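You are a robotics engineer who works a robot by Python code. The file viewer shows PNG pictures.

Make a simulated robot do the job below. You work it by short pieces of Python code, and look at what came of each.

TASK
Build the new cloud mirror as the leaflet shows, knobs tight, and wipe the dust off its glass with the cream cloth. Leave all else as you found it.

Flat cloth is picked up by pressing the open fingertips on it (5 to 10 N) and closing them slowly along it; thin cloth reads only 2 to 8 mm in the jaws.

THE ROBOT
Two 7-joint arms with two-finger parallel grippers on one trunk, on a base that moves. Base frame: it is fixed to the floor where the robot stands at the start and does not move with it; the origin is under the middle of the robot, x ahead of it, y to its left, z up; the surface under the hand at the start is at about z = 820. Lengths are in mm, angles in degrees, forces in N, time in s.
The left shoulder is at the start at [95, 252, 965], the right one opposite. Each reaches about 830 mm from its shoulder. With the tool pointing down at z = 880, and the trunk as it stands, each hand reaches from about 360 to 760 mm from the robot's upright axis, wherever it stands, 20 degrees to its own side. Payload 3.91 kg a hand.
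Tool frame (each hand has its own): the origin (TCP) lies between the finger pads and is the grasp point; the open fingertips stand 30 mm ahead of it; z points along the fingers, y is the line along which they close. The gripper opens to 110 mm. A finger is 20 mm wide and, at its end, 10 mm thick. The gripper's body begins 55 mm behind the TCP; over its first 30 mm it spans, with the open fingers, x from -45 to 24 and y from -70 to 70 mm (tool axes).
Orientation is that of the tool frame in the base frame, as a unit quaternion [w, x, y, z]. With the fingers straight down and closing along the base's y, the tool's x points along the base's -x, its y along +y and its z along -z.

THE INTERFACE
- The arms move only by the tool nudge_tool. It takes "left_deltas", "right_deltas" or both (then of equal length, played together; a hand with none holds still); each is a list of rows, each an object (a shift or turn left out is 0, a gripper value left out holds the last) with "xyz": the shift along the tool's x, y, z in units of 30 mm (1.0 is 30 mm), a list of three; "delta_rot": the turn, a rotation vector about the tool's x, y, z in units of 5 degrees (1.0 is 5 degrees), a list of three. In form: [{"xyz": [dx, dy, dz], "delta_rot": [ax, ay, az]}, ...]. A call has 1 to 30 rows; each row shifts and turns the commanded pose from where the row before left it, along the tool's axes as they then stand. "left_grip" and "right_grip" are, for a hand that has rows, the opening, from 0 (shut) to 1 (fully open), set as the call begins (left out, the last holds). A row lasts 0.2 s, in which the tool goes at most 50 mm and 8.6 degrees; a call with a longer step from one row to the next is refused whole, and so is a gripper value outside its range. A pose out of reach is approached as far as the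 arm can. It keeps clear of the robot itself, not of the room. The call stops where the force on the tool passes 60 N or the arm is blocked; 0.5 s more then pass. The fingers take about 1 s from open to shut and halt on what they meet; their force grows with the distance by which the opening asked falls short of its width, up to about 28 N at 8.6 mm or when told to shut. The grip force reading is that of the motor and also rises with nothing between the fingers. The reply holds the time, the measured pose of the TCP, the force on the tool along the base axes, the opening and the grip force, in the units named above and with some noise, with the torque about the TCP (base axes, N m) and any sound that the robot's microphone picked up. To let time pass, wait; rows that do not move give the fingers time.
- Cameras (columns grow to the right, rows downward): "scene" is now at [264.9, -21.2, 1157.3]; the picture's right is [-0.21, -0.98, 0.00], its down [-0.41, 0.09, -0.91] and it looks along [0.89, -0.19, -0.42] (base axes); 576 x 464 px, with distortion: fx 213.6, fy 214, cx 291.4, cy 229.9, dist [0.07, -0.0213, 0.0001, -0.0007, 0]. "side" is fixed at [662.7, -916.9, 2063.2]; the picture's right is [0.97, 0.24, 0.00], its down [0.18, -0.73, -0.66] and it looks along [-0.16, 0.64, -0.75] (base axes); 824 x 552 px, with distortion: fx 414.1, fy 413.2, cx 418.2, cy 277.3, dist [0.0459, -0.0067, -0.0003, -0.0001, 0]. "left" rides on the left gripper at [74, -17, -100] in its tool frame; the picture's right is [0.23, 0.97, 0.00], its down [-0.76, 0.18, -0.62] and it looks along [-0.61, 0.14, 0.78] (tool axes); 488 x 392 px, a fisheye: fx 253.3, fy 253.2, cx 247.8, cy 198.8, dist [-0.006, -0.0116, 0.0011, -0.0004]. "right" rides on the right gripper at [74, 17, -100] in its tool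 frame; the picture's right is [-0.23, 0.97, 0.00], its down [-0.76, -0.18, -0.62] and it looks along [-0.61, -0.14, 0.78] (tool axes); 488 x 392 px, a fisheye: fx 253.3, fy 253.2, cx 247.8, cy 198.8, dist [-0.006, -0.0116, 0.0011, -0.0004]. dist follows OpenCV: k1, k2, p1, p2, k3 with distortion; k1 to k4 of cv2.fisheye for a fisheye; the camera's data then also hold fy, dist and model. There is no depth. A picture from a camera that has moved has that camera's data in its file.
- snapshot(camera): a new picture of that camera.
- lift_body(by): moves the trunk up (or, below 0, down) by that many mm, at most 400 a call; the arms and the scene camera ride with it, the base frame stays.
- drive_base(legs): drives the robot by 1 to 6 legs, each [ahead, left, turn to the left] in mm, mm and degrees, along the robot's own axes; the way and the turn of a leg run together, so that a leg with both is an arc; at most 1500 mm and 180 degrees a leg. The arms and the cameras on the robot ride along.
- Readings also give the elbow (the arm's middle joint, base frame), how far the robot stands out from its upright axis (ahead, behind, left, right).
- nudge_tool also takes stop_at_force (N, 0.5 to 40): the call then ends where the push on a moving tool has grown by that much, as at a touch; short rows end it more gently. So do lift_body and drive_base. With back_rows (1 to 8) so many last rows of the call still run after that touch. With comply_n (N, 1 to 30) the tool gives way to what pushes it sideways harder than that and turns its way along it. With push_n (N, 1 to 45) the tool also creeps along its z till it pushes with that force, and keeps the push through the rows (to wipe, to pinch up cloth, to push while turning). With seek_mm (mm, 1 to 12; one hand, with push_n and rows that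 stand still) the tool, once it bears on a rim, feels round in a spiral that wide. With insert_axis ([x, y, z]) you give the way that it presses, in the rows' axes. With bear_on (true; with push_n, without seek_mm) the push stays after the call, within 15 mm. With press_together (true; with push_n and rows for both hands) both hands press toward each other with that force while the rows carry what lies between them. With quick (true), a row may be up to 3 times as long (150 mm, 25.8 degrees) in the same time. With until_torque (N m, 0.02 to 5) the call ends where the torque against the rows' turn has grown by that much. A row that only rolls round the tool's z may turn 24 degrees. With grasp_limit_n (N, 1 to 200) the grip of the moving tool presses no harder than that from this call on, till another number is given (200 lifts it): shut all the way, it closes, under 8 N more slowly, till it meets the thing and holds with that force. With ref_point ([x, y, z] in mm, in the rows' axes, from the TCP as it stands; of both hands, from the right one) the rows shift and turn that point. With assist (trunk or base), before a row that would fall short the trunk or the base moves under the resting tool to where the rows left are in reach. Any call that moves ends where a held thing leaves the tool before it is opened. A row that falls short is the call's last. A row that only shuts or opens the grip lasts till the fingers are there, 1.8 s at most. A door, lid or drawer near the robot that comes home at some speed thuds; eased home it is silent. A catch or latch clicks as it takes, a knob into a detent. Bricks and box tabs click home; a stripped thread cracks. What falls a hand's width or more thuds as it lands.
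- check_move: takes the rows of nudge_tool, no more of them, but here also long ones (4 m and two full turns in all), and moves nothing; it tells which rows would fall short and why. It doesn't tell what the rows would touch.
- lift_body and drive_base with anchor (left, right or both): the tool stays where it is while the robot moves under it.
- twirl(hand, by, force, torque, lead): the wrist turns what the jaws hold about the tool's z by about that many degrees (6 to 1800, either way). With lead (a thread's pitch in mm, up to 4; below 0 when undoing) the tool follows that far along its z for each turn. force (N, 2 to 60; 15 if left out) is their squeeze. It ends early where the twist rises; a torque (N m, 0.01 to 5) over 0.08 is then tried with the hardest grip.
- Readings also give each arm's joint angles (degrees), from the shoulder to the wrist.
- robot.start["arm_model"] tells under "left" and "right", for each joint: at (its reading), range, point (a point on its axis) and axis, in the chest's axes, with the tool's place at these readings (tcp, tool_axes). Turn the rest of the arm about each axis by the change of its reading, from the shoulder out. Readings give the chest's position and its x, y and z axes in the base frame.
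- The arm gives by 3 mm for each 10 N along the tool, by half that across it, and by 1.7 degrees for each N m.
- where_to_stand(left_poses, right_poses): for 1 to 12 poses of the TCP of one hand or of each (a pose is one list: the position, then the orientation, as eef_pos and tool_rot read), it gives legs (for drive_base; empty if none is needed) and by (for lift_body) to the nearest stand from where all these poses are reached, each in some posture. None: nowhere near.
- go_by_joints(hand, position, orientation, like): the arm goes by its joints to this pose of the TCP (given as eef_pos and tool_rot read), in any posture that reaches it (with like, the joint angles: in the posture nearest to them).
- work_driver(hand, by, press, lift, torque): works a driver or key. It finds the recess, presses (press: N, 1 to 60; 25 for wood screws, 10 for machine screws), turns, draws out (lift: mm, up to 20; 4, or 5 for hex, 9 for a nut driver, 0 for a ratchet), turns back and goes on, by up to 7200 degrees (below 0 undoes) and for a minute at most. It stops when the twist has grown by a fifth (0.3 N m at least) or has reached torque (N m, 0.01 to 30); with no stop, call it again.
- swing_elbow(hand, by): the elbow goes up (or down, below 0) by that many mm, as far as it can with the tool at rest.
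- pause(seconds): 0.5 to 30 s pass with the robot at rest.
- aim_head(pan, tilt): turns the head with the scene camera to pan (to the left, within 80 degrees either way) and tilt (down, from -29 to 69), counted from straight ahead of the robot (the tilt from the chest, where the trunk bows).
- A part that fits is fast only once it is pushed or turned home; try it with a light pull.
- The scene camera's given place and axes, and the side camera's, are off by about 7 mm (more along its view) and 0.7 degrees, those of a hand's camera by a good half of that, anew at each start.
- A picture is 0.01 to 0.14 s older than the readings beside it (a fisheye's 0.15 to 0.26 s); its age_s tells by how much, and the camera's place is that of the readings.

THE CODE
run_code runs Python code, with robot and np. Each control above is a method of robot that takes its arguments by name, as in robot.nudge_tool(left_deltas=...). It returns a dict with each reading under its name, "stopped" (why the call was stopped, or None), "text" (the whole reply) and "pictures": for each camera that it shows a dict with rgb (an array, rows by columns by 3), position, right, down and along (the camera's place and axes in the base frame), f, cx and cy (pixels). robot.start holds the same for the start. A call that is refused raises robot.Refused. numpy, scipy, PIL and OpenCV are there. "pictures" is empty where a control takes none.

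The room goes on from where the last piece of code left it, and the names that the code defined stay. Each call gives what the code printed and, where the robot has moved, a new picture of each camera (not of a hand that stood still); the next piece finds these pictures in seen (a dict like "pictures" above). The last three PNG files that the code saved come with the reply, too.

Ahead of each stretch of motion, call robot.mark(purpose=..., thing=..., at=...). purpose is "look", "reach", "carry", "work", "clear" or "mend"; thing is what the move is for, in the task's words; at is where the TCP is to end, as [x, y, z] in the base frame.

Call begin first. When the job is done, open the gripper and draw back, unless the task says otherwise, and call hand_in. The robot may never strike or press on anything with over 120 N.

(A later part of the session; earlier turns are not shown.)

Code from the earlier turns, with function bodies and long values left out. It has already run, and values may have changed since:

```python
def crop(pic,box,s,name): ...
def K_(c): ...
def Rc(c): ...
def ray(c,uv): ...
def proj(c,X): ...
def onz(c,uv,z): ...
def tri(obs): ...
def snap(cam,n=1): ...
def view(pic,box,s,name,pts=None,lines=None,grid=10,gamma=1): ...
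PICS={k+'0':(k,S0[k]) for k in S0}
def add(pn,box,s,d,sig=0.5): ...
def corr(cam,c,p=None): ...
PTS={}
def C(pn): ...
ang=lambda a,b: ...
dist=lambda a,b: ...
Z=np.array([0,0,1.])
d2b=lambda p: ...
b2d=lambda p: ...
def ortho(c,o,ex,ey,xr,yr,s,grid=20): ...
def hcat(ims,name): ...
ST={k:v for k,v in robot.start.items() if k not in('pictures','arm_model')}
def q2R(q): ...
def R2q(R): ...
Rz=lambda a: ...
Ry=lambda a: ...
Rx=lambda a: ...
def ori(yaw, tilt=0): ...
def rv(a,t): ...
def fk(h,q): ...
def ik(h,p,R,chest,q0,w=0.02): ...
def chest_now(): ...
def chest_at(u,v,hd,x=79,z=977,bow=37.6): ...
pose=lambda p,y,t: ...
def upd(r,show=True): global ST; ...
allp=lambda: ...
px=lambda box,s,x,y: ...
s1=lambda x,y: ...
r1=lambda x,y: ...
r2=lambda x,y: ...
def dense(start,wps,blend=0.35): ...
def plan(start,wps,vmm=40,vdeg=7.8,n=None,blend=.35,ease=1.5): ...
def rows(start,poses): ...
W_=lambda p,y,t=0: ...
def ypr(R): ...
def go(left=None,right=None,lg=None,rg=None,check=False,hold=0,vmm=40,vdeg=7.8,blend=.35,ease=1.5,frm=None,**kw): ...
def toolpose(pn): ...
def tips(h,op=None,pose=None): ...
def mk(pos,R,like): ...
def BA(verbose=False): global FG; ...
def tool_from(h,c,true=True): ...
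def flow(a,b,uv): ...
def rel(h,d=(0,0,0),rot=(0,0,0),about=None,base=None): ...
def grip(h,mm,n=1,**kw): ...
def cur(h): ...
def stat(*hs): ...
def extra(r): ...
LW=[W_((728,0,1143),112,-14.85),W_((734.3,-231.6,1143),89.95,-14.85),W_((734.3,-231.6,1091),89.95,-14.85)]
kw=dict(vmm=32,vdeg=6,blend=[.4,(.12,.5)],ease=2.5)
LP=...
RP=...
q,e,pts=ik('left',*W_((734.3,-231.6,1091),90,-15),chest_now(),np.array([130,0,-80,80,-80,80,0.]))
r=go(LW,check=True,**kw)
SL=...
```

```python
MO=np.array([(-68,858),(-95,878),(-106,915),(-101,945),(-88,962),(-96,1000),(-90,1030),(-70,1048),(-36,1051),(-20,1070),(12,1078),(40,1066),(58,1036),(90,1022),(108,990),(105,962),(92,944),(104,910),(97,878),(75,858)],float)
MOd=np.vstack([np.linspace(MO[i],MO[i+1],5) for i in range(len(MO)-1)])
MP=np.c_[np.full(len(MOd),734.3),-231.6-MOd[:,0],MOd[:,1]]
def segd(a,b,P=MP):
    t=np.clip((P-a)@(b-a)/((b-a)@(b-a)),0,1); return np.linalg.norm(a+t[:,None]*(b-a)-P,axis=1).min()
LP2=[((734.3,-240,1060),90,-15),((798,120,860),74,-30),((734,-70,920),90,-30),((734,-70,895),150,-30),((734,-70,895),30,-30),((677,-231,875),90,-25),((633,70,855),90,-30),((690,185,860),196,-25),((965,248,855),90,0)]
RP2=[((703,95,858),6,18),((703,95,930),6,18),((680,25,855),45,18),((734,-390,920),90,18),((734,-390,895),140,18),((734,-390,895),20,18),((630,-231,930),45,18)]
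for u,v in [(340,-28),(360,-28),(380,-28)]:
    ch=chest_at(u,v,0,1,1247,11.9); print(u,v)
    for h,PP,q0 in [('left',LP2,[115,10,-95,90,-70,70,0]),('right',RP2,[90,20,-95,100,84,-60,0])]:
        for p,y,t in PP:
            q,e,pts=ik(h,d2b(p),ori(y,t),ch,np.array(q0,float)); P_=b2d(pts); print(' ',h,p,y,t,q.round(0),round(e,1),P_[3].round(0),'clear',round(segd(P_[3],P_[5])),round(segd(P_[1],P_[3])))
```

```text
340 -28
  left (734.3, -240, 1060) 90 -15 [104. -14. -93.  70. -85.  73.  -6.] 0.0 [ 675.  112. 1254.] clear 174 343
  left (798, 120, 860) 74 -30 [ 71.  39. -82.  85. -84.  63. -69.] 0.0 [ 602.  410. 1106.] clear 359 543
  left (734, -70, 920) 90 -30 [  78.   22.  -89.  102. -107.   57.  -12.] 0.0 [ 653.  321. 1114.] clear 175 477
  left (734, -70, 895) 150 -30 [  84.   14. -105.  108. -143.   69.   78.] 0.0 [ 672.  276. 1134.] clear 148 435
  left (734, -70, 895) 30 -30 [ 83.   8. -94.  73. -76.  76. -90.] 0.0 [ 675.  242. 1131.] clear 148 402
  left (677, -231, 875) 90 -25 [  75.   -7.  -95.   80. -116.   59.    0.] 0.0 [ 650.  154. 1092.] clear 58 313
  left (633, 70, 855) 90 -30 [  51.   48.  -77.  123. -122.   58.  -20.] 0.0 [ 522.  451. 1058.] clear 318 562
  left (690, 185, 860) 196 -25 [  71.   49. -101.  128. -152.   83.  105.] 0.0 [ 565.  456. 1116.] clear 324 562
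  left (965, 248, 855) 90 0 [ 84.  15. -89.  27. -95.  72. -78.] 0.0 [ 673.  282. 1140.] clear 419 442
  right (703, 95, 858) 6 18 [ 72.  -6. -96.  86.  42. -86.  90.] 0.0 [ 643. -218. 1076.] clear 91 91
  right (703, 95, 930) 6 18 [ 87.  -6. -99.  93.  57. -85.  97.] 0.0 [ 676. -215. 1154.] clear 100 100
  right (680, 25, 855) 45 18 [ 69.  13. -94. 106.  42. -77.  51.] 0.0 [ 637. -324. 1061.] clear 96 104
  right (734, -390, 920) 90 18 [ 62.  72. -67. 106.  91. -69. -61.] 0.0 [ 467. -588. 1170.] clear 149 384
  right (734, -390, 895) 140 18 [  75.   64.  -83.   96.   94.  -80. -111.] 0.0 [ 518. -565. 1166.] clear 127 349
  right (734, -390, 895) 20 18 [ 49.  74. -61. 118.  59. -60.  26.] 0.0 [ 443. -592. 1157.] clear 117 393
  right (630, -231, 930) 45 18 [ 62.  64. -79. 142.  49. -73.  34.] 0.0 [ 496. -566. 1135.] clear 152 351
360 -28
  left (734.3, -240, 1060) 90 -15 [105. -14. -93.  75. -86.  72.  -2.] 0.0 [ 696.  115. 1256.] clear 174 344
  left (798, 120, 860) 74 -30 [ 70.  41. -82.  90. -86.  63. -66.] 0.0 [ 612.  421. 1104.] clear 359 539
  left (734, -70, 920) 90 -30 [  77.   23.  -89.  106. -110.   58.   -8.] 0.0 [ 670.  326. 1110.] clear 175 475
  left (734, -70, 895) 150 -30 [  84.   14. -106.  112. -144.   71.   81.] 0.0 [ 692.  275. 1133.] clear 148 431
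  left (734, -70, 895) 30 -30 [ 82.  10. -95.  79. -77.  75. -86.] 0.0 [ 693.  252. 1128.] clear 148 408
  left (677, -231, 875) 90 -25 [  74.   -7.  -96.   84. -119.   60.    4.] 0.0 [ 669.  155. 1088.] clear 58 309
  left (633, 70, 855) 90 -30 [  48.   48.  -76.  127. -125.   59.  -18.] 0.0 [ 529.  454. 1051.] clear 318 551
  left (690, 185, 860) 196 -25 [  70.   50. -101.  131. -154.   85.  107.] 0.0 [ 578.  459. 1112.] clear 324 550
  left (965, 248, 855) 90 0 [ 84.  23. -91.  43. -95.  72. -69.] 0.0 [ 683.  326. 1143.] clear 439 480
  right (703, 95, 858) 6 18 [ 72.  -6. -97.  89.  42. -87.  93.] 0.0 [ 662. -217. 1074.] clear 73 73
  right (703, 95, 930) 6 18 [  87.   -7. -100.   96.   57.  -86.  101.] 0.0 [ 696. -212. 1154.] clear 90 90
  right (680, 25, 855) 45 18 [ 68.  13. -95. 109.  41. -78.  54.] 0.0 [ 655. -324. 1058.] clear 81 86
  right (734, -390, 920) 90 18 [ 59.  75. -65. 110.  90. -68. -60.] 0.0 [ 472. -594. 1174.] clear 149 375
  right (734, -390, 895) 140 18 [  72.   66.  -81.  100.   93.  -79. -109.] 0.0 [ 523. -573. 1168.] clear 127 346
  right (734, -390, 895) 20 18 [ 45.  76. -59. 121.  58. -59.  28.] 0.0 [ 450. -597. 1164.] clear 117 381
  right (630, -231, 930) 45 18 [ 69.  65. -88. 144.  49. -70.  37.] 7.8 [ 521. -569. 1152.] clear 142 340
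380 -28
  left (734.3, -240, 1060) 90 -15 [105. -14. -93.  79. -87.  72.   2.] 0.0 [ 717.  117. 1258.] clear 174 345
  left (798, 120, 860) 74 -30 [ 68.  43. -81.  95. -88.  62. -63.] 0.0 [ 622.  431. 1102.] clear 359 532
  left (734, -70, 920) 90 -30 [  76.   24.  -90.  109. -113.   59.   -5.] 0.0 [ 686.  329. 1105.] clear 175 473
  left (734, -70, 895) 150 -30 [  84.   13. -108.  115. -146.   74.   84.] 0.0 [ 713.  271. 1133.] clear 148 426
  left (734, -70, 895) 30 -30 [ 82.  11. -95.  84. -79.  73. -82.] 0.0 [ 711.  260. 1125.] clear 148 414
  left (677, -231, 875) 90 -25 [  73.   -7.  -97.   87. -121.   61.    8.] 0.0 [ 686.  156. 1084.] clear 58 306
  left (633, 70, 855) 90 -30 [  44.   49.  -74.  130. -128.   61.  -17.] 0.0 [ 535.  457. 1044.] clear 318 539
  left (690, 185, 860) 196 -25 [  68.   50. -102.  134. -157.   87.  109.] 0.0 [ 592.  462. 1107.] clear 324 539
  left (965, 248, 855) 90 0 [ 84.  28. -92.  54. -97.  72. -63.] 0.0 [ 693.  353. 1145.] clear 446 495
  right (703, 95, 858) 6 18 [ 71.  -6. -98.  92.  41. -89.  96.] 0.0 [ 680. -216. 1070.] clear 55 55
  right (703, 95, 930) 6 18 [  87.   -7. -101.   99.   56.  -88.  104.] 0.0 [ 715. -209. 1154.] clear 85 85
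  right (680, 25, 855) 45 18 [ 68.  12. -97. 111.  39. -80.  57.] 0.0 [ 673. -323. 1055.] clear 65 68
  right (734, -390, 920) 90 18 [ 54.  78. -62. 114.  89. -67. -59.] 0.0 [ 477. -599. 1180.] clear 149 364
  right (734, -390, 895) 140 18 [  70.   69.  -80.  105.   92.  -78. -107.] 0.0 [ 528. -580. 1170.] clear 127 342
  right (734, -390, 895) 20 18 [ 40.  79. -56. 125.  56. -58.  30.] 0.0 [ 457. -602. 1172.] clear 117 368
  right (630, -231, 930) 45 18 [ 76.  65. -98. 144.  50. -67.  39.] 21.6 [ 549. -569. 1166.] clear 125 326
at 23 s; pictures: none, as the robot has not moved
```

```python
for u,v in [(281,-65),(295,-60)]:
    ch=chest_at(u,v,0,1,1247,11.9); print(u,v)
    for h,PP,q0 in [('left',LP2[:-1],[115,10,-95,90,-70,70,0]),('right',RP2,[90,20,-95,100,84,-60,0])]:
        for p,y,t in PP:
            q,e,pts=ik(h,d2b(p),ori(y,t),ch,np.array(q0,float)); P_=b2d(pts); print(' ',h,p,y,t,q.round(0),round(e,1),P_[3].round(0),'clear',round(segd(P_[3],P_[5])),round(segd(P_[1],P_[3])))
    print('present branch of right arm')
    for p,y,t in RP2:
        q,e,pts=ik('right',d2b(p),ori(y,t),ch,np.array(ST['right_joint angles']),w=0.0005); P_=b2d(pts); print(' ',p,y,t,q.round(0),round(e,1),P_[3].round(0),'clear',round(segd(P_[3],P_[5])),round(segd(P_[1],P_[3])))
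```

```text
281 -65
  left (734.3, -240, 1060) 90 -15 [104. -10. -92.  64. -83.  74. -16.] 0.0 [ 623.   97. 1251.] clear 174 344
  left (798, 120, 860) 74 -30 [ 75.  34. -82.  67. -77.  68. -83.] 0.0 [ 564.  350. 1115.] clear 359 522
  left (734, -70, 920) 90 -30 [ 79.  24. -86.  92. -98.  58. -26.] 0.0 [ 593.  297. 1122.] clear 175 470
  left (734, -70, 895) 150 -30 [  83.   20. -100.  103. -139.   64.   66.] 0.0 [ 605.  274. 1132.] clear 148 447
  left (734, -70, 895) 30 -30 [  84.    8.  -94.   60.  -72.   81. -102.] 0.0 [ 619.  201. 1140.] clear 148 378
  left (677, -231, 875) 90 -25 [  77.   -2.  -94.   76. -109.   57.  -11.] 0.0 [ 601.  144. 1102.] clear 58 323
  left (633, 70, 855) 90 -30 [  58.   50.  -77.  114. -108.   55.  -33.] 0.0 [ 476.  423. 1083.] clear 318 576
  left (690, 185, 860) 196 -25 [  71.   52.  -94.  119. -147.   75.   94.] 0.0 [ 496.  433. 1126.] clear 324 577
  right (703, 95, 858) 6 18 [ 72. -14. -91.  66.  43. -80.  78.] 0.0 [ 575. -208. 1084.] clear 145 160
  right (703, 95, 930) 6 18 [ 85. -13. -94.  74.  56. -83.  84.] 0.0 [ 605. -215. 1146.] clear 147 149
  right (680, 25, 855) 45 18 [ 70.   5. -90.  90.  47. -73.  42.] 0.0 [ 586. -319. 1068.] clear 117 154
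  right (734, -390, 920) 90 18 [ 72.  61. -74.  96.  90. -71. -60.] 0.0 [ 467. -594. 1156.] clear 149 400
  right (734, -390, 895) 140 18 [  80.   52.  -86.   83.   95.  -81. -111.] 0.0 [ 513. -561. 1159.] clear 127 354
  right (734, -390, 895) 20 18 [ 62.  63. -70. 109.  60. -64.  27.] 0.0 [ 444. -600. 1137.] clear 117 412
  right (630, -231, 930) 45 18 [ 72.  53. -84. 131.  55. -73.  34.] 0.0 [ 496. -566. 1134.] clear 152 359
present branch of right arm
  (703, 95, 858) 6 18 [-66. 147.  42. 120. 164.  13. -19.] 282.7 [ 590. -481. 1282.] clear 105 334
  (703, 95, 930) 6 18 [-66. 147.  62. 123.  62. -35.  94.] 234.1 [ 592. -476. 1290.] clear 143 336
  (680, 25, 855) 45 18 [-66. 147.  50. 123.  57. -26.  60.] 193.6 [ 591. -479. 1285.] clear 116 334
  (734, -390, 920) 90 18 [ 53.  55. -47.  96.  80. -84. -61.] 0.0 [ 454. -578. 1100.] clear 149 384
  (734, -390, 895) 140 18 [  59.   47.  -53.   83.   79.  -97. -112.] 0.0 [ 493. -544. 1091.] clear 127 332
  (734, -390, 895) 20 18 [-60. 129.  33. 109.  70. -32.  46.] 0.0 [ 519. -567. 1288.] clear 117 413
  (630, -231, 930) 45 18 [-60. 141.  41. 131.  54. -42.  60.] 0.0 [ 566. -513. 1303.] clear 152 374
295 -60
  left (734.3, -240, 1060) 90 -15 [104. -10. -93.  67. -84.  73. -13.] 0.0 [ 637.  102. 1252.] clear 174 344
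  left (798, 120, 860) 74 -30 [ 74.  36. -82.  72. -78.  67. -80.] 0.0 [ 571.  364. 1113.] clear 359 528
  left (734, -70, 920) 90 -30 [  79.   25.  -87.   95. -100.   57.  -23.] 0.0 [ 606.  304. 1120.] clear 175 472
  left (734, -70, 895) 150 -30 [  83.   20. -101.  105. -141.   65.   68.] 0.0 [ 619.  276. 1131.] clear 148 445
  left (734, -70, 895) 30 -30 [ 84.   9. -94.  64. -73.  79. -99.] 0.0 [ 632.  212. 1139.] clear 148 384
  left (677, -231, 875) 90 -25 [  77.   -3.  -94.   78. -111.   58.   -8.] 0.0 [ 614.  147. 1100.] clear 58 320
  left (633, 70, 855) 90 -30 [  56.   50.  -77.  116. -111.   55.  -30.] 0.0 [ 485.  429. 1079.] clear 318 571
  left (690, 185, 860) 196 -25 [  71.   53.  -95.  122. -148.   77.   96.] 0.0 [ 508.  438. 1124.] clear 324 572
  right (703, 95, 858) 6 18 [ 72. -12. -92.  71.  43. -82.  81.] 0.0 [ 590. -212. 1081.] clear 134 144
  right (703, 95, 930) 6 18 [ 85. -11. -95.  78.  56. -83.  87.] 0.0 [ 621. -217. 1147.] clear 135 135
  right (680, 25, 855) 45 18 [ 70.   7. -91.  93.  46. -74.  44.] 0.0 [ 599. -321. 1066.] clear 112 141
  right (734, -390, 920) 90 18 [ 70.  63. -73.  99.  90. -71. -59.] 0.0 [ 469. -596. 1158.] clear 149 398
  right (734, -390, 895) 140 18 [  79.   55.  -85.   87.   95.  -81. -110.] 0.0 [ 516. -566. 1160.] clear 127 355
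  right (734, -390, 895) 20 18 [ 60.  65. -68. 111.  60. -64.  27.] 0.0 [ 446. -602. 1140.] clear 117 408
  right (630, -231, 930) 45 18 [ 70.  55. -84. 134.  53. -73.  35.] 0.0 [ 501. -568. 1133.] clear 152 356
present branch of right arm
  (703, 95, 858) 6 18 [-66. 147.  42. 121. 164.  13. -19.] 277.8 [ 604. -477. 1282.] clear 98 325
  (703, 95, 930) 6 18 [-66. 147.  62. 125.  61. -36.  95.] 228.7 [ 606. -471. 1290.] clear 139 326
  (680, 25, 855) 45 18 [-66. 147.  50. 124.  56. -26.  61.] 188.4 [ 605. -474. 1285.] clear 109 325
  (734, -390, 920) 90 18 [ 53.  59. -49.  99.  82. -81. -60.] 0.0 [ 457. -584. 1111.] clear 149 387
  (734, -390, 895) 140 18 [  58.   50.  -53.   87.   80.  -96. -111.] 0.0 [ 496. -550. 1094.] clear 127 334
  (734, -390, 895) 20 18 [-54. 133.  23. 111.  67. -26.  54.] 0.0 [ 540. -549. 1313.] clear 117 402
  (630, -231, 930) 45 18 [-60. 139.  39. 134.  51. -43.  62.] 0.0 [ 575. -514. 1303.] clear 152 368
at 23 s; pictures: none, as the robot has not moved
```

```python
extra(upd(robot.drive_base(legs=[[12,-32,0]],anchor='both'),False)); stat(); print(b2d(ST['chest position']))
go([W_((734.3,-241,1060),89.95,-14.85)],check=True)
go([W_((734.3,-231.6,1089),89.95,-14.85)],vmm=14,hold=2)
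for k in ['scene','left','right','side']: PICS[k+'8']=(k,snap(k,4))
view(C('scene8'),(295,220,460,310),9,'a.png')
view(C('right8'),(195,125,385,215),8,'b.png')
view(C('side8'),(390,360,490,510),7,'c.png')
```

```text
t 24.5 stopped: None {}
left uvz [ 733.7 -224.  1133.2] (read [ 732.2 -224.6 1132.3] ) ypr [ 90.93 -14.88  -0.26] F [ 0.  -0.8 -4.9] T [0.   0.   0.02] open 11.9 28.2 q [116.  -9. -95.  68. -71.  74. -14.] elbow [ 624.  117. 1314.]
right uvz [ 619.  -429.   959.5] (read [ 620.6 -430.   959.5] ) ypr [45.36 29.76 -0.2 ] F [-0.1  0.8 -0.6] T [ 0.01  0.01 -0.01] open 109.9 0.1 q [-40.  78.  32. 130.  78. -51. -15.] elbow [ 288. -641. 1185.]
[ 293.26  -59.32 1245.4 ]
3 rows: every row is in reach
5 rows t 25.9 stopped: None {'left_mean force': [-0.2, 0.33, -5.11], 'right_mean force': [0.19, -0.22, 0.42], "left joints allow a turn about the tool's z of": [150.0, -190.0]}
left uvz [ 734.7 -230.7 1089. ] (read [ 733.9 -232.6 1088.7] ) ypr [ 90.07 -14.84   0.23] F [ 0.2  0.9 -4.5] T [ 0.03 -0.01 -0.01] open 11.9 28.4 q [112. -10. -98.  67. -74.  71. -15.] elbow [ 633.  109. 1292.]
at 26 s; pictures: scene, left, side, a.png, b.png, c.png
```

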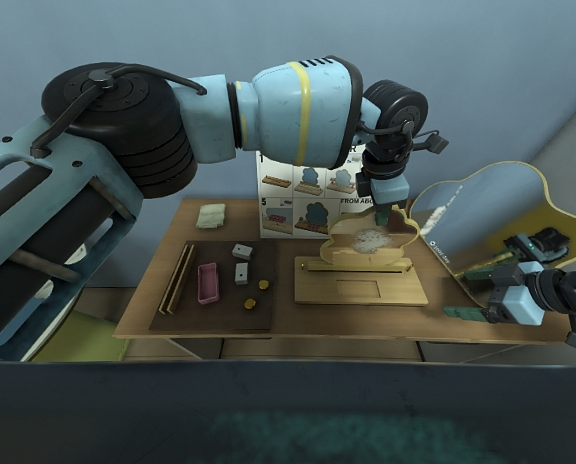

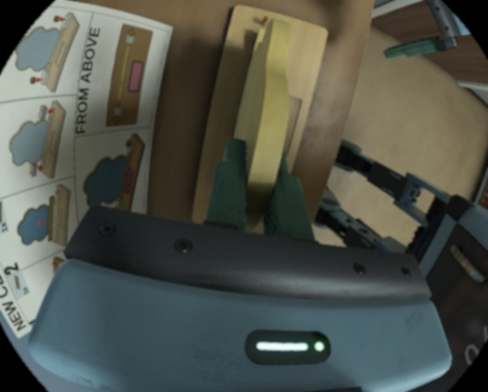

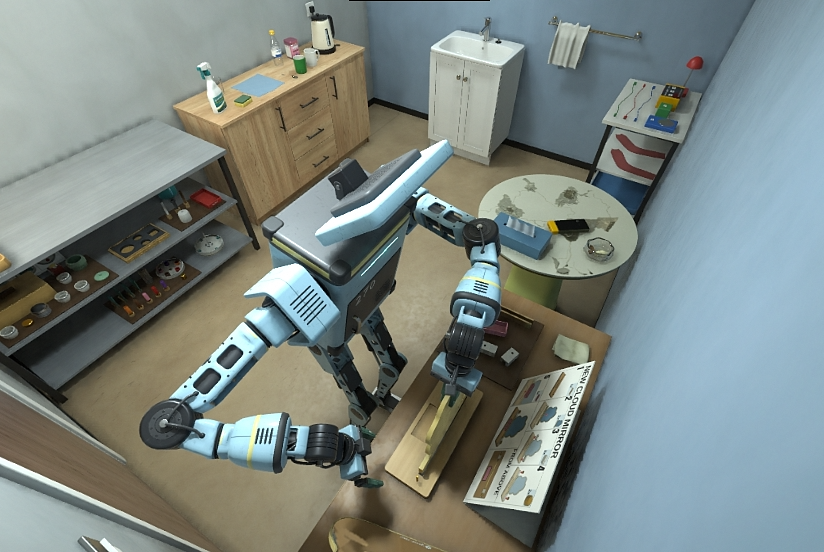

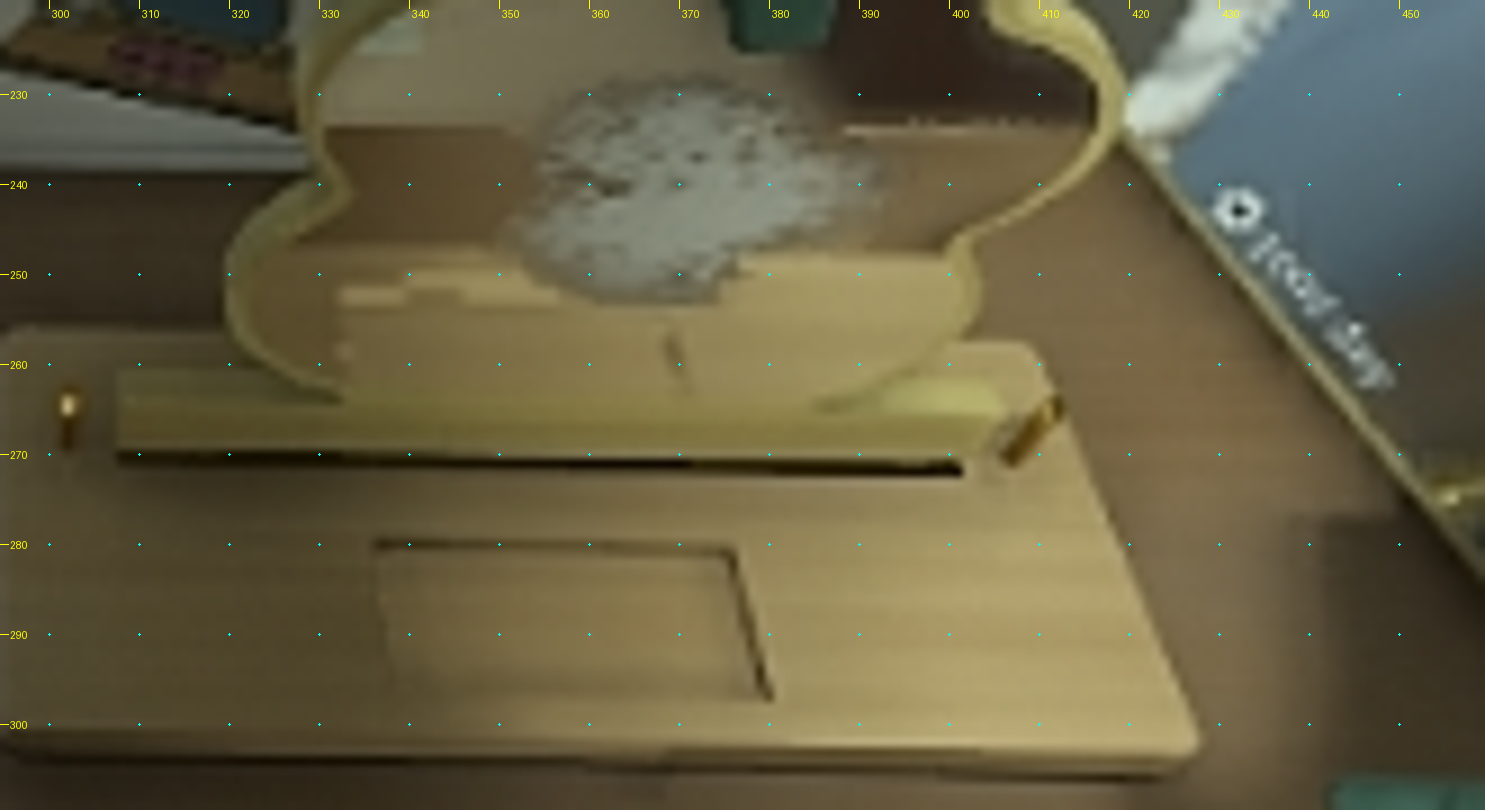

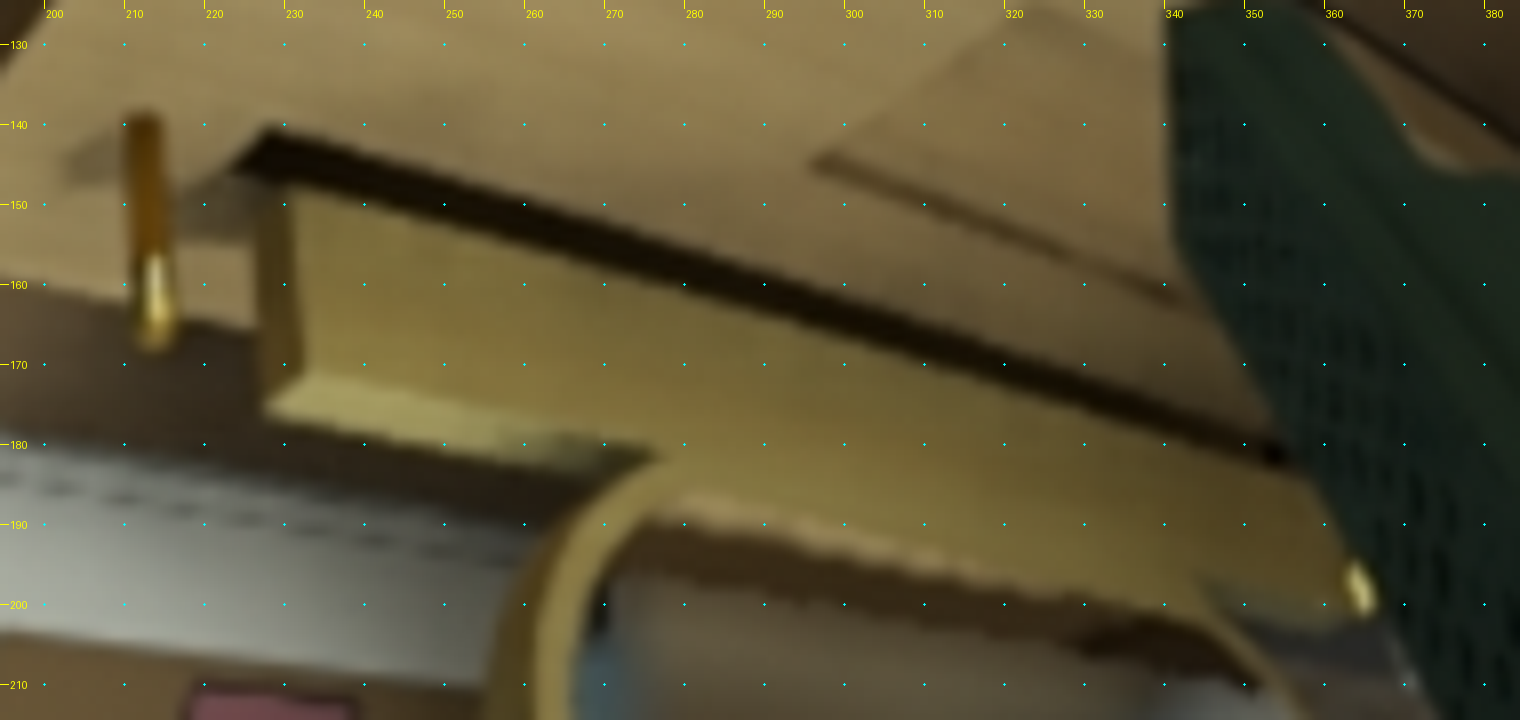

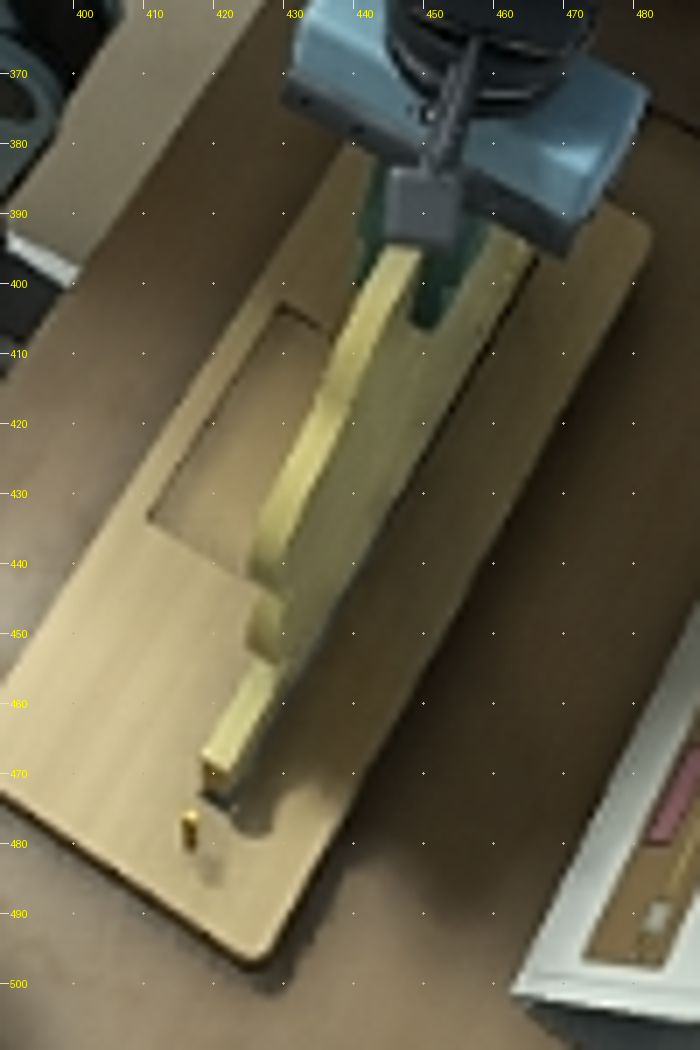

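```python
from scipy.ndimage import map_coordinates, gaussian_filter1d
def edgepts(c,a,b,n=6,pol=0,w=2.5,t=(.1,.9),ch=None):
    # measured image points on the edge predicted by the 3D segment a-b
    g=c['rgb'].astype(float); g=(g.mean(2) if ch is None else g@np.array(ch)); a=np.array(a,float);b=np.array(b,float); out=[]
    ts=np.linspace(*t,n+1)
    for t0,t1 in zip(ts,ts[1:]):
        uv=proj(c,a+np.linspace(t0,t1,9)[:,None]*(b-a)); d=uv[-1]-uv[0]; nn=np.array([-d[1],d[0]])/np.linalg.norm(d)
        s=np.arange(-w-1,w+1.01,.05); pp=uv[:,None,:]+s[None,:,None]*nn
        pr=map_coordinates(g,[pp[...,1],pp[...,0]],order=3).mean(0); gr=gaussian_filter1d(pr,8,order=1)
        gr=np.abs(gr) if pol==0 else pol*gr; gr[np.abs(s)>w]=-1e9
        out.append(uv[4]+s[gr.argmax()]*nn)
    return np.array(out)
def onplane(c,uv,ax,val):
    d=b2d(ray(c,uv)); o=b2d(c['position']); return o+d*((val-o[ax])/d[:,ax])[:,None]
def E(c,a,b,ax,**k):
    return onplane(c,edgepts(c,d2b(a),d2b(b),**k),ax,a[ax])
zb=841.7
for pn in ['scene7','right7','side0','right0','scene2']:
    c=C(pn); print(pn,'front',E(c,(728.6,-96.6,zb),(728.6,-366.5,zb),2,n=4,w=1.5)[:,0],'back',E(c,(740,-96.6,zb),(740,-366.5,zb),2,n=4,w=1.5)[:,0],'L',E(c,(728.6,-96.6,zb),(740,-96.6,zb),2,n=1,t=(.3,.7),w=1.5)[:,1],'R',E(c,(728.6,-366.5,zb),(740,-366.5,zb),2,n=1,t=(.3,.7),w=1.5)[:,1])
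z0=848.3; z1=z0+32
for pn in ['scene8','right8']:
    c=C(pn); s=1 
    print(pn,'slot front',E(c,(728.6,-96.6,zb),(728.6,-366.5,zb),2,n=4,w=1.5,pol=1)[:,0],'foot front bottom',E(c,(728.6,-96.6,z0),(728.6,-366.5,z0),2,n=4,w=1.5,pol=-1)[:,0])
c=C('right8'); print('slot R',E(c,(728.6,-366.5,zb),(740,-366.5,zb),2,n=1,t=(.3,.7))[:,1])
for pn in ['right8','side8','scene8','left8']:
    c=C(pn); print(pn,'top R end',E(c,(729,-364,z1),(741,-364,z1),2,n=1,t=(.3,.7),w=2,ch=(0,1,0))[:,1],'top front',E(c,(729,-364,z1),(729,-335,z1),2,n=1,w=1.6)[:,0],'top back',E(c,(741,-364,z1),(741,-335,z1),2,n=1,w=1.6)[:,0])
c=C('side8'); print('side slot R',E(c,(728.6,-366.5,zb),(740,-366.5,zb),2,n=1,t=(.3,.7),w=1.5)[:,1],'foot back bottom',E(c,(741,-130,z0),(741,-366.5,z0),2,n=4,w=1.5,pol=1)[:,0])
c=C('scene8'); print('scene slot L',E(c,(728.6,-96.6,zb),(733,-96.6,zb),2,n=1,t=(.3,.7),w=1.5)[:,1],'foot L',E(c,(729,-95.6,z0),(729,-95.6,z1),0,n=1,t=(.3,.9),w=1.5,ch=(0,1,-1))[:,1])
R8=lambda x,y:(C('right8'),px((195,125),8,x,y))
print(b2d(onz(*R8(269,125),zb)),b2d(onz(*R8(225,173),zb)),b2d(onz(*R8(290,187),z0)),b2d(onz(*R8(305,373),z1)),b2d(onz(*R8(262,410),z1)))
view(C('left8'),(225,0,305,70),14,'a.png',lines=SL,pts=allp())
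view(C('left7'),(225,0,305,70),14,'b.png',pts=allp())
```

```text
scene7 front [728.77 728.43 727.93 728.27] back [742.07 741.38 741.37 740.68] L [-95.7] R [-366.81]
right7 front [728.08 728.25 728.17 728.21] back [740.14 740.12 740.23 740.31] L [-94.46] R [-364.46]
side0 front [728.45 728.16 727.89 727.77] back [740.3  740.43 740.28 740.27] L [-96.26] R [-366.24]
right0 front [728.7  728.6  728.38 728.27] back [740.65 740.65 740.22 740.34] L [-97.32] R [-366.5]
scene2 front [728.33 727.92 728.19 727.79] back [740.71 741.27 740.7  740.84] L [-96.22] R [-367.02]
scene8 slot front [727.94 727.78 727.95 727.46] foot front bottom [730.24 729.09 729.09 729.57]
right8 slot front [727.05 727.19 727.22 726.96] foot front bottom [729.66 729.8  730.01 730.08]
slot R [-366.28]
right8 top R end [-363.46] top front [727.6] top back [740.57]
side8 top R end [-364.25] top front [726.49] top back [738.37]
scene8 top R end [-364.14] top front [727.89] top back [739.86]
left8 top R end [-364.28] top front [731.] top back [741.06]
side slot R [-367.15] foot back bottom [738.23 738.15 738.35 739.37]
scene slot L [-96.31] foot L [-95.31]
[ 726.79 -366.27  841.7 ] [ 739.78 -366.12  841.7 ] [ 730.91 -360.97  848.3 ] [ 728.27 -363.11  880.3 ] [ 739.57 -363.22  880.3 ]
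at 26 s; pictures: a.png, b.png
```

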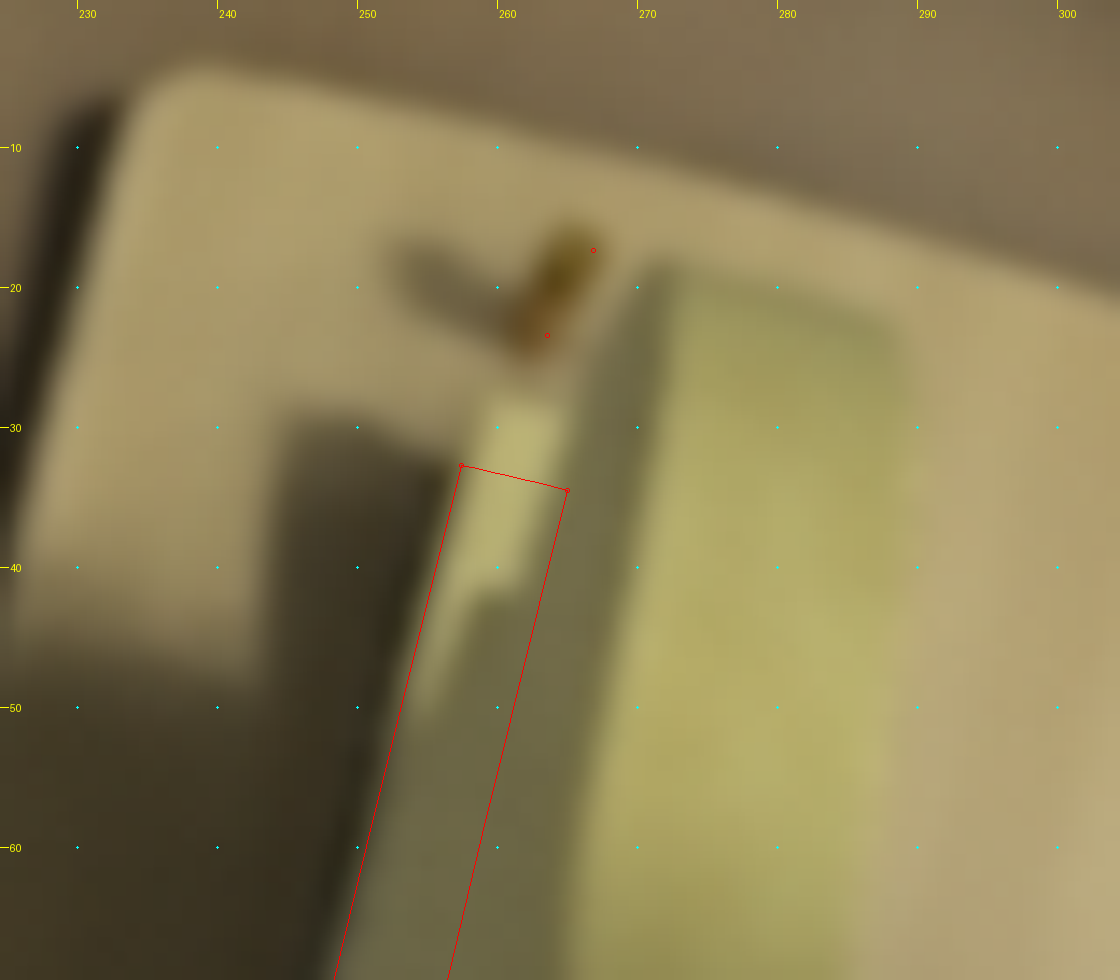

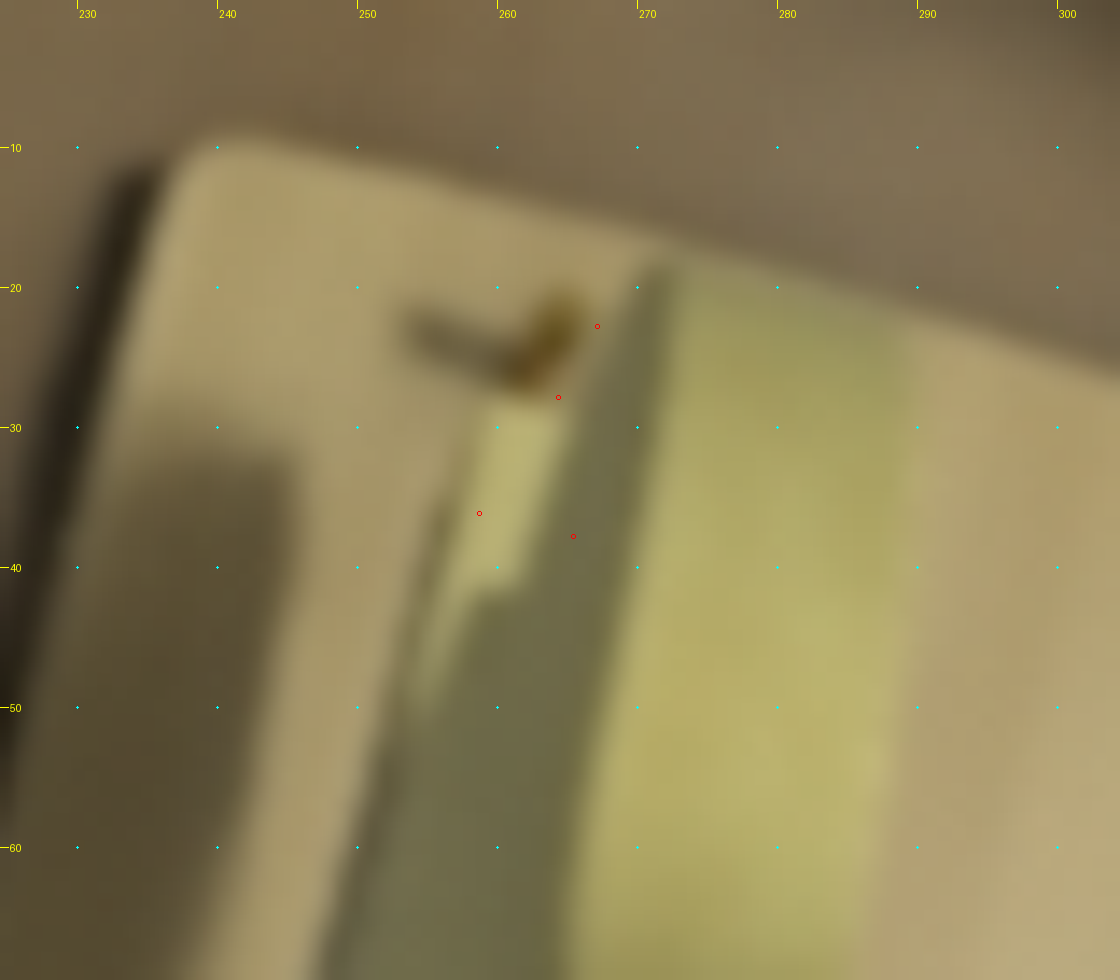

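```python
a=rel('left',(.35,-1.7,-4),(0,-.3,-.15))
go([a,rel('left',(0,0,-24),base=a)],vmm=3,blend=.05,ease=0,stop_at_force=6)
for k in ['scene','left','right','side']: PICS[k+'9']=(k,snap(k,4))
view(C('right9'),(195,125,385,215),8,'b.png')
```

```text
10 rows t 29.0 stopped: stopped in row 10 (left hand): the force on the tool changed by as much as was asked; the commanded pose now lies on the row's line, as far along as the tool got {"left joints allow a turn about the tool's z of": [150.0, -190.0], 'stopped in row 10 (left hand)': "the force on the tool changed by as much as was asked; the commanded pose now lies on the row's line, as far along as the tool got"}
left uvz [ 735.4 -233.2 1063.1] (read [ 734.6 -234.  1061.6] ) ypr [ 89.84 -14.9   -0.08] F [0.  0.  0.2] T [ 0.04  0.02 -0.03] open 11.9 27.5 q [ 109.  -10. -100.   67.  -75.   68.  -15.] elbow [ 631.  103. 1277.]
at 29 s; pictures: scene, left, side, b.png
```

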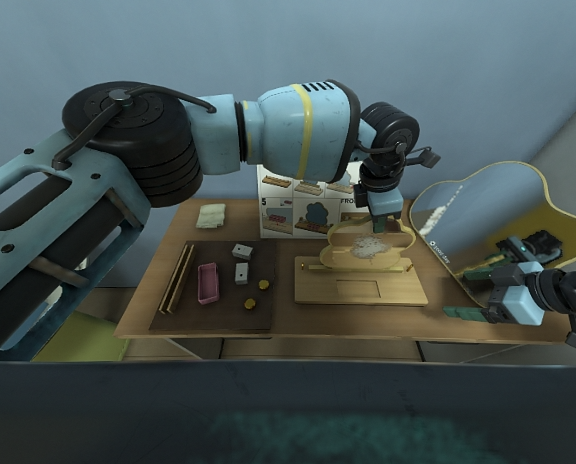

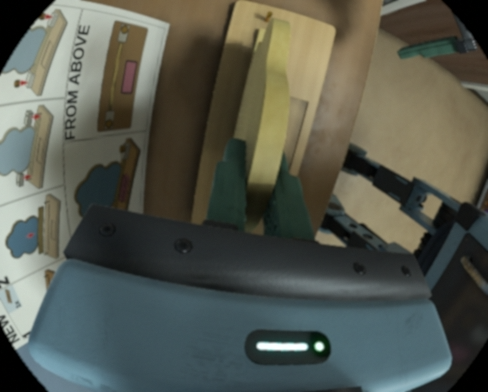

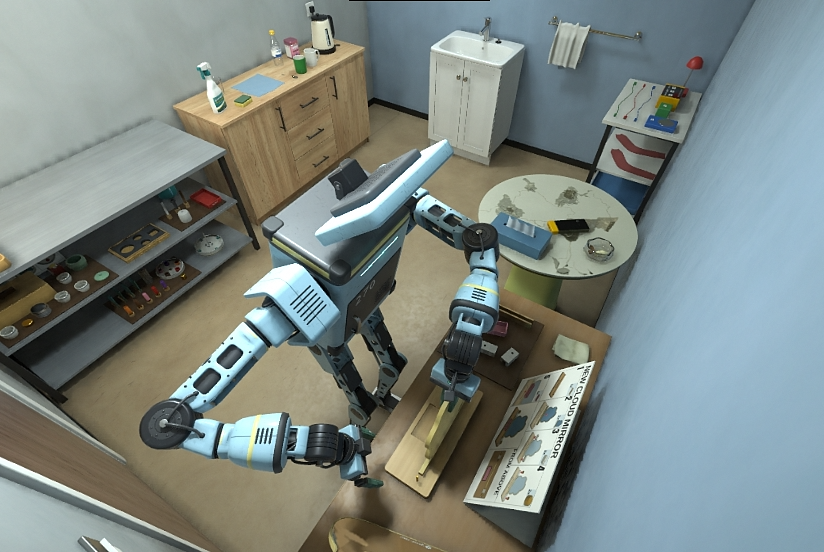

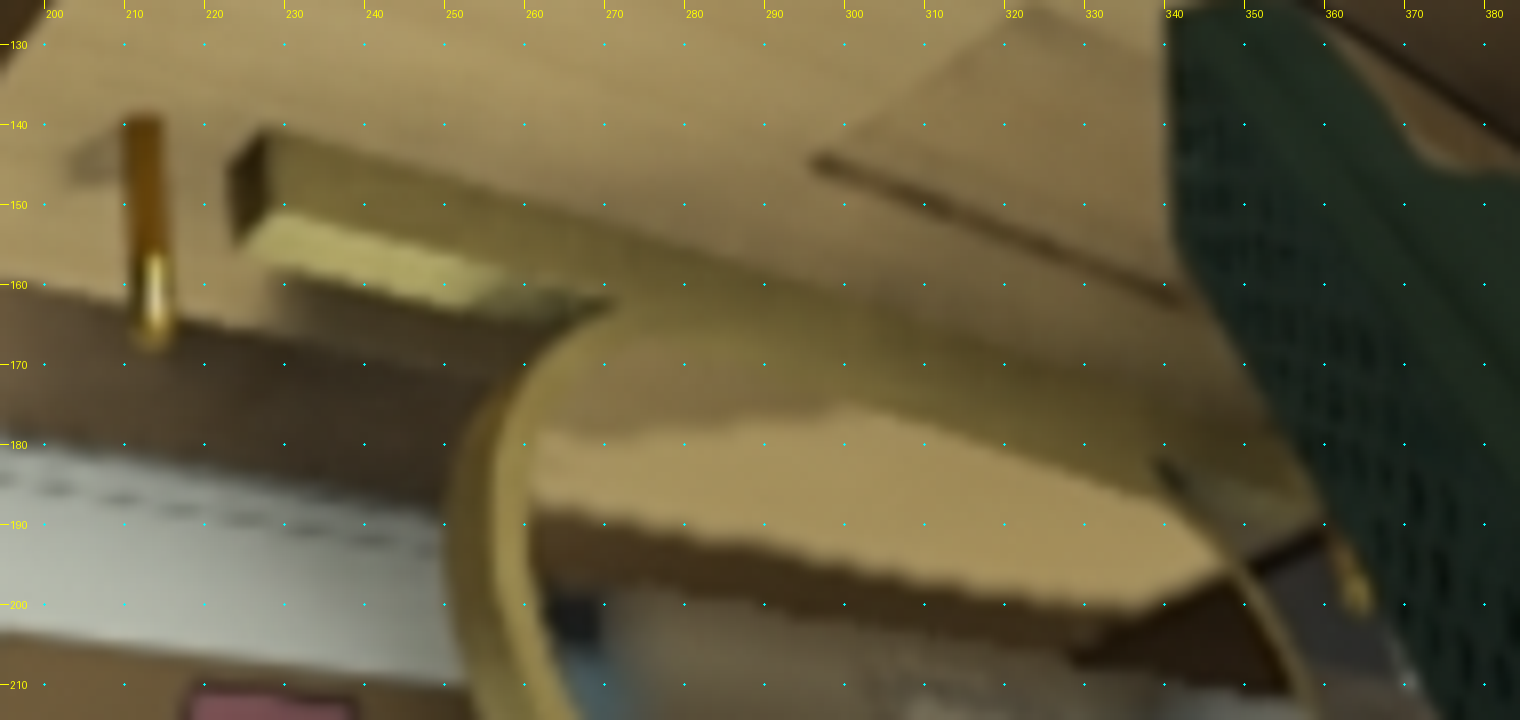

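```python
def down_axis(h): return (cur(h)[1].T@(-Z)).tolist()
def push(h,N,n=3,**kw):
    r=upd(robot.nudge_tool(**{h+'_deltas':[{'xyz':[0,0,0]}]*n},push_n=N,insert_axis=down_axis(h),**kw),False); extra(r); stat(h); return r
robot.mark(purpose='work',thing='new cloud mirror, pressed home in the slot',at=cur('left')[0].round().tolist())
push('left',10,3)
```

```text
t 29.9 stopped: None {'left_mean force': [-0.53, -0.21, 9.7], 'right_mean force': [0.05, 0.13, -0.22], "left joints allow a turn about the tool's z of": [150.0, -190.0]}
left uvz [ 735.7 -233.2 1063.1] (read [ 734.9 -234.  1061.6] ) ypr [ 89.86 -14.9    0.  ] F [-0.3  0.2 11.5] T [0.17 0.09 0.02] open 11.9 27.9 q [ 109.  -11. -100.   67.  -75.   69.  -15.] elbow [ 631.  103. 1278.]
at 30 s; pictures: scene, side
```

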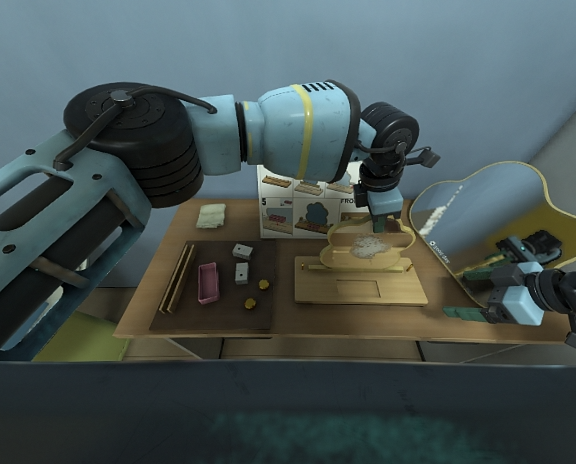

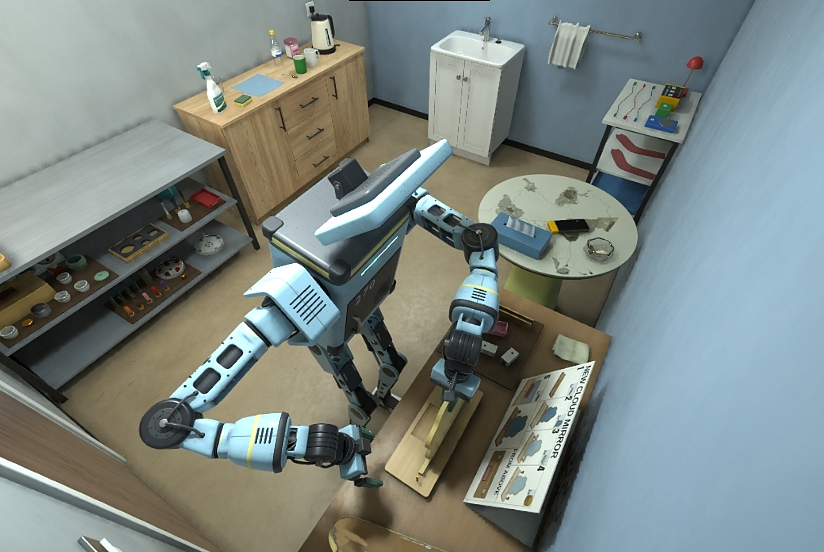

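```python
def G_(g,y,t,k=21):
    R=ori(y,t); return d2b(g)-k*R[:,2],R
g2=np.array([798.2,114.4,844.5])
LW=[W_((735.5,-218,1145),90,-15),W_((775,70,1110),80,-22),G_(g2+[0,0,42],73.9,-28)]
r=go(LW,check=True,blend=[(.3,.15),.4])
if 'every row' in r['text']:
    robot.mark(purpose='clear',thing='new cloud mirror',at=LW[0][0].round().tolist())
    grip('left',48)
    robot.mark(purpose='reach',thing='white clamp (leaflet step 3)',at=G_(g2,73.9,-28)[0].round().tolist())
    go(LW,blend=[(.3,.15),.4],hold=2)
    for k in ['scene','left','right','side']: PICS[k+'10']=(k,snap(k,4))
    view(C('left10'),(130,30,400,230),5,'a.png',pts=allp(),lines=tips('left'),gamma=.8)
```

```text
15 rows: every row is in reach
t 31.1 stopped: None {'left_mean force': [-0.36, -0.04, -0.19], 'right_mean force': [-0.13, 0.16, 0.01], "left joints allow a turn about the tool's z of": [150.0, -190.0]}
left uvz [ 736.  -234.  1063.1] (read [ 735.3 -233.4 1061.9] ) ypr [ 90.02 -14.9    0.09] F [-0.2  0.4  0.1] T [-0.02 -0.01 -0.01] open 48.2 0.1 q [109. -11. -99.  67. -75.  69. -15.] elbow [ 631.  103. 1278.]
15 rows t 34.6 stopped: None {'left_mean force': [-0.07, -0.21, -0.33], 'right_mean force': [0.38, 0.16, 0.09], "left joints allow a turn about the tool's z of": [90.0, -270.0]}
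left uvz [802.2 124.3 899.7] (read [800.7 125.3 898.3] ) ypr [ 73.53 -28.04  -0.29] F [ 0.   0.9 -0.1] T [ 0.02 -0.02  0.02] open 48.2 0.1 q [ 86.  38. -95.  76. -70.  64. -78.] elbow [ 582.  371. 1162.]
at 35 s; pictures: scene, left, side, a.png
```

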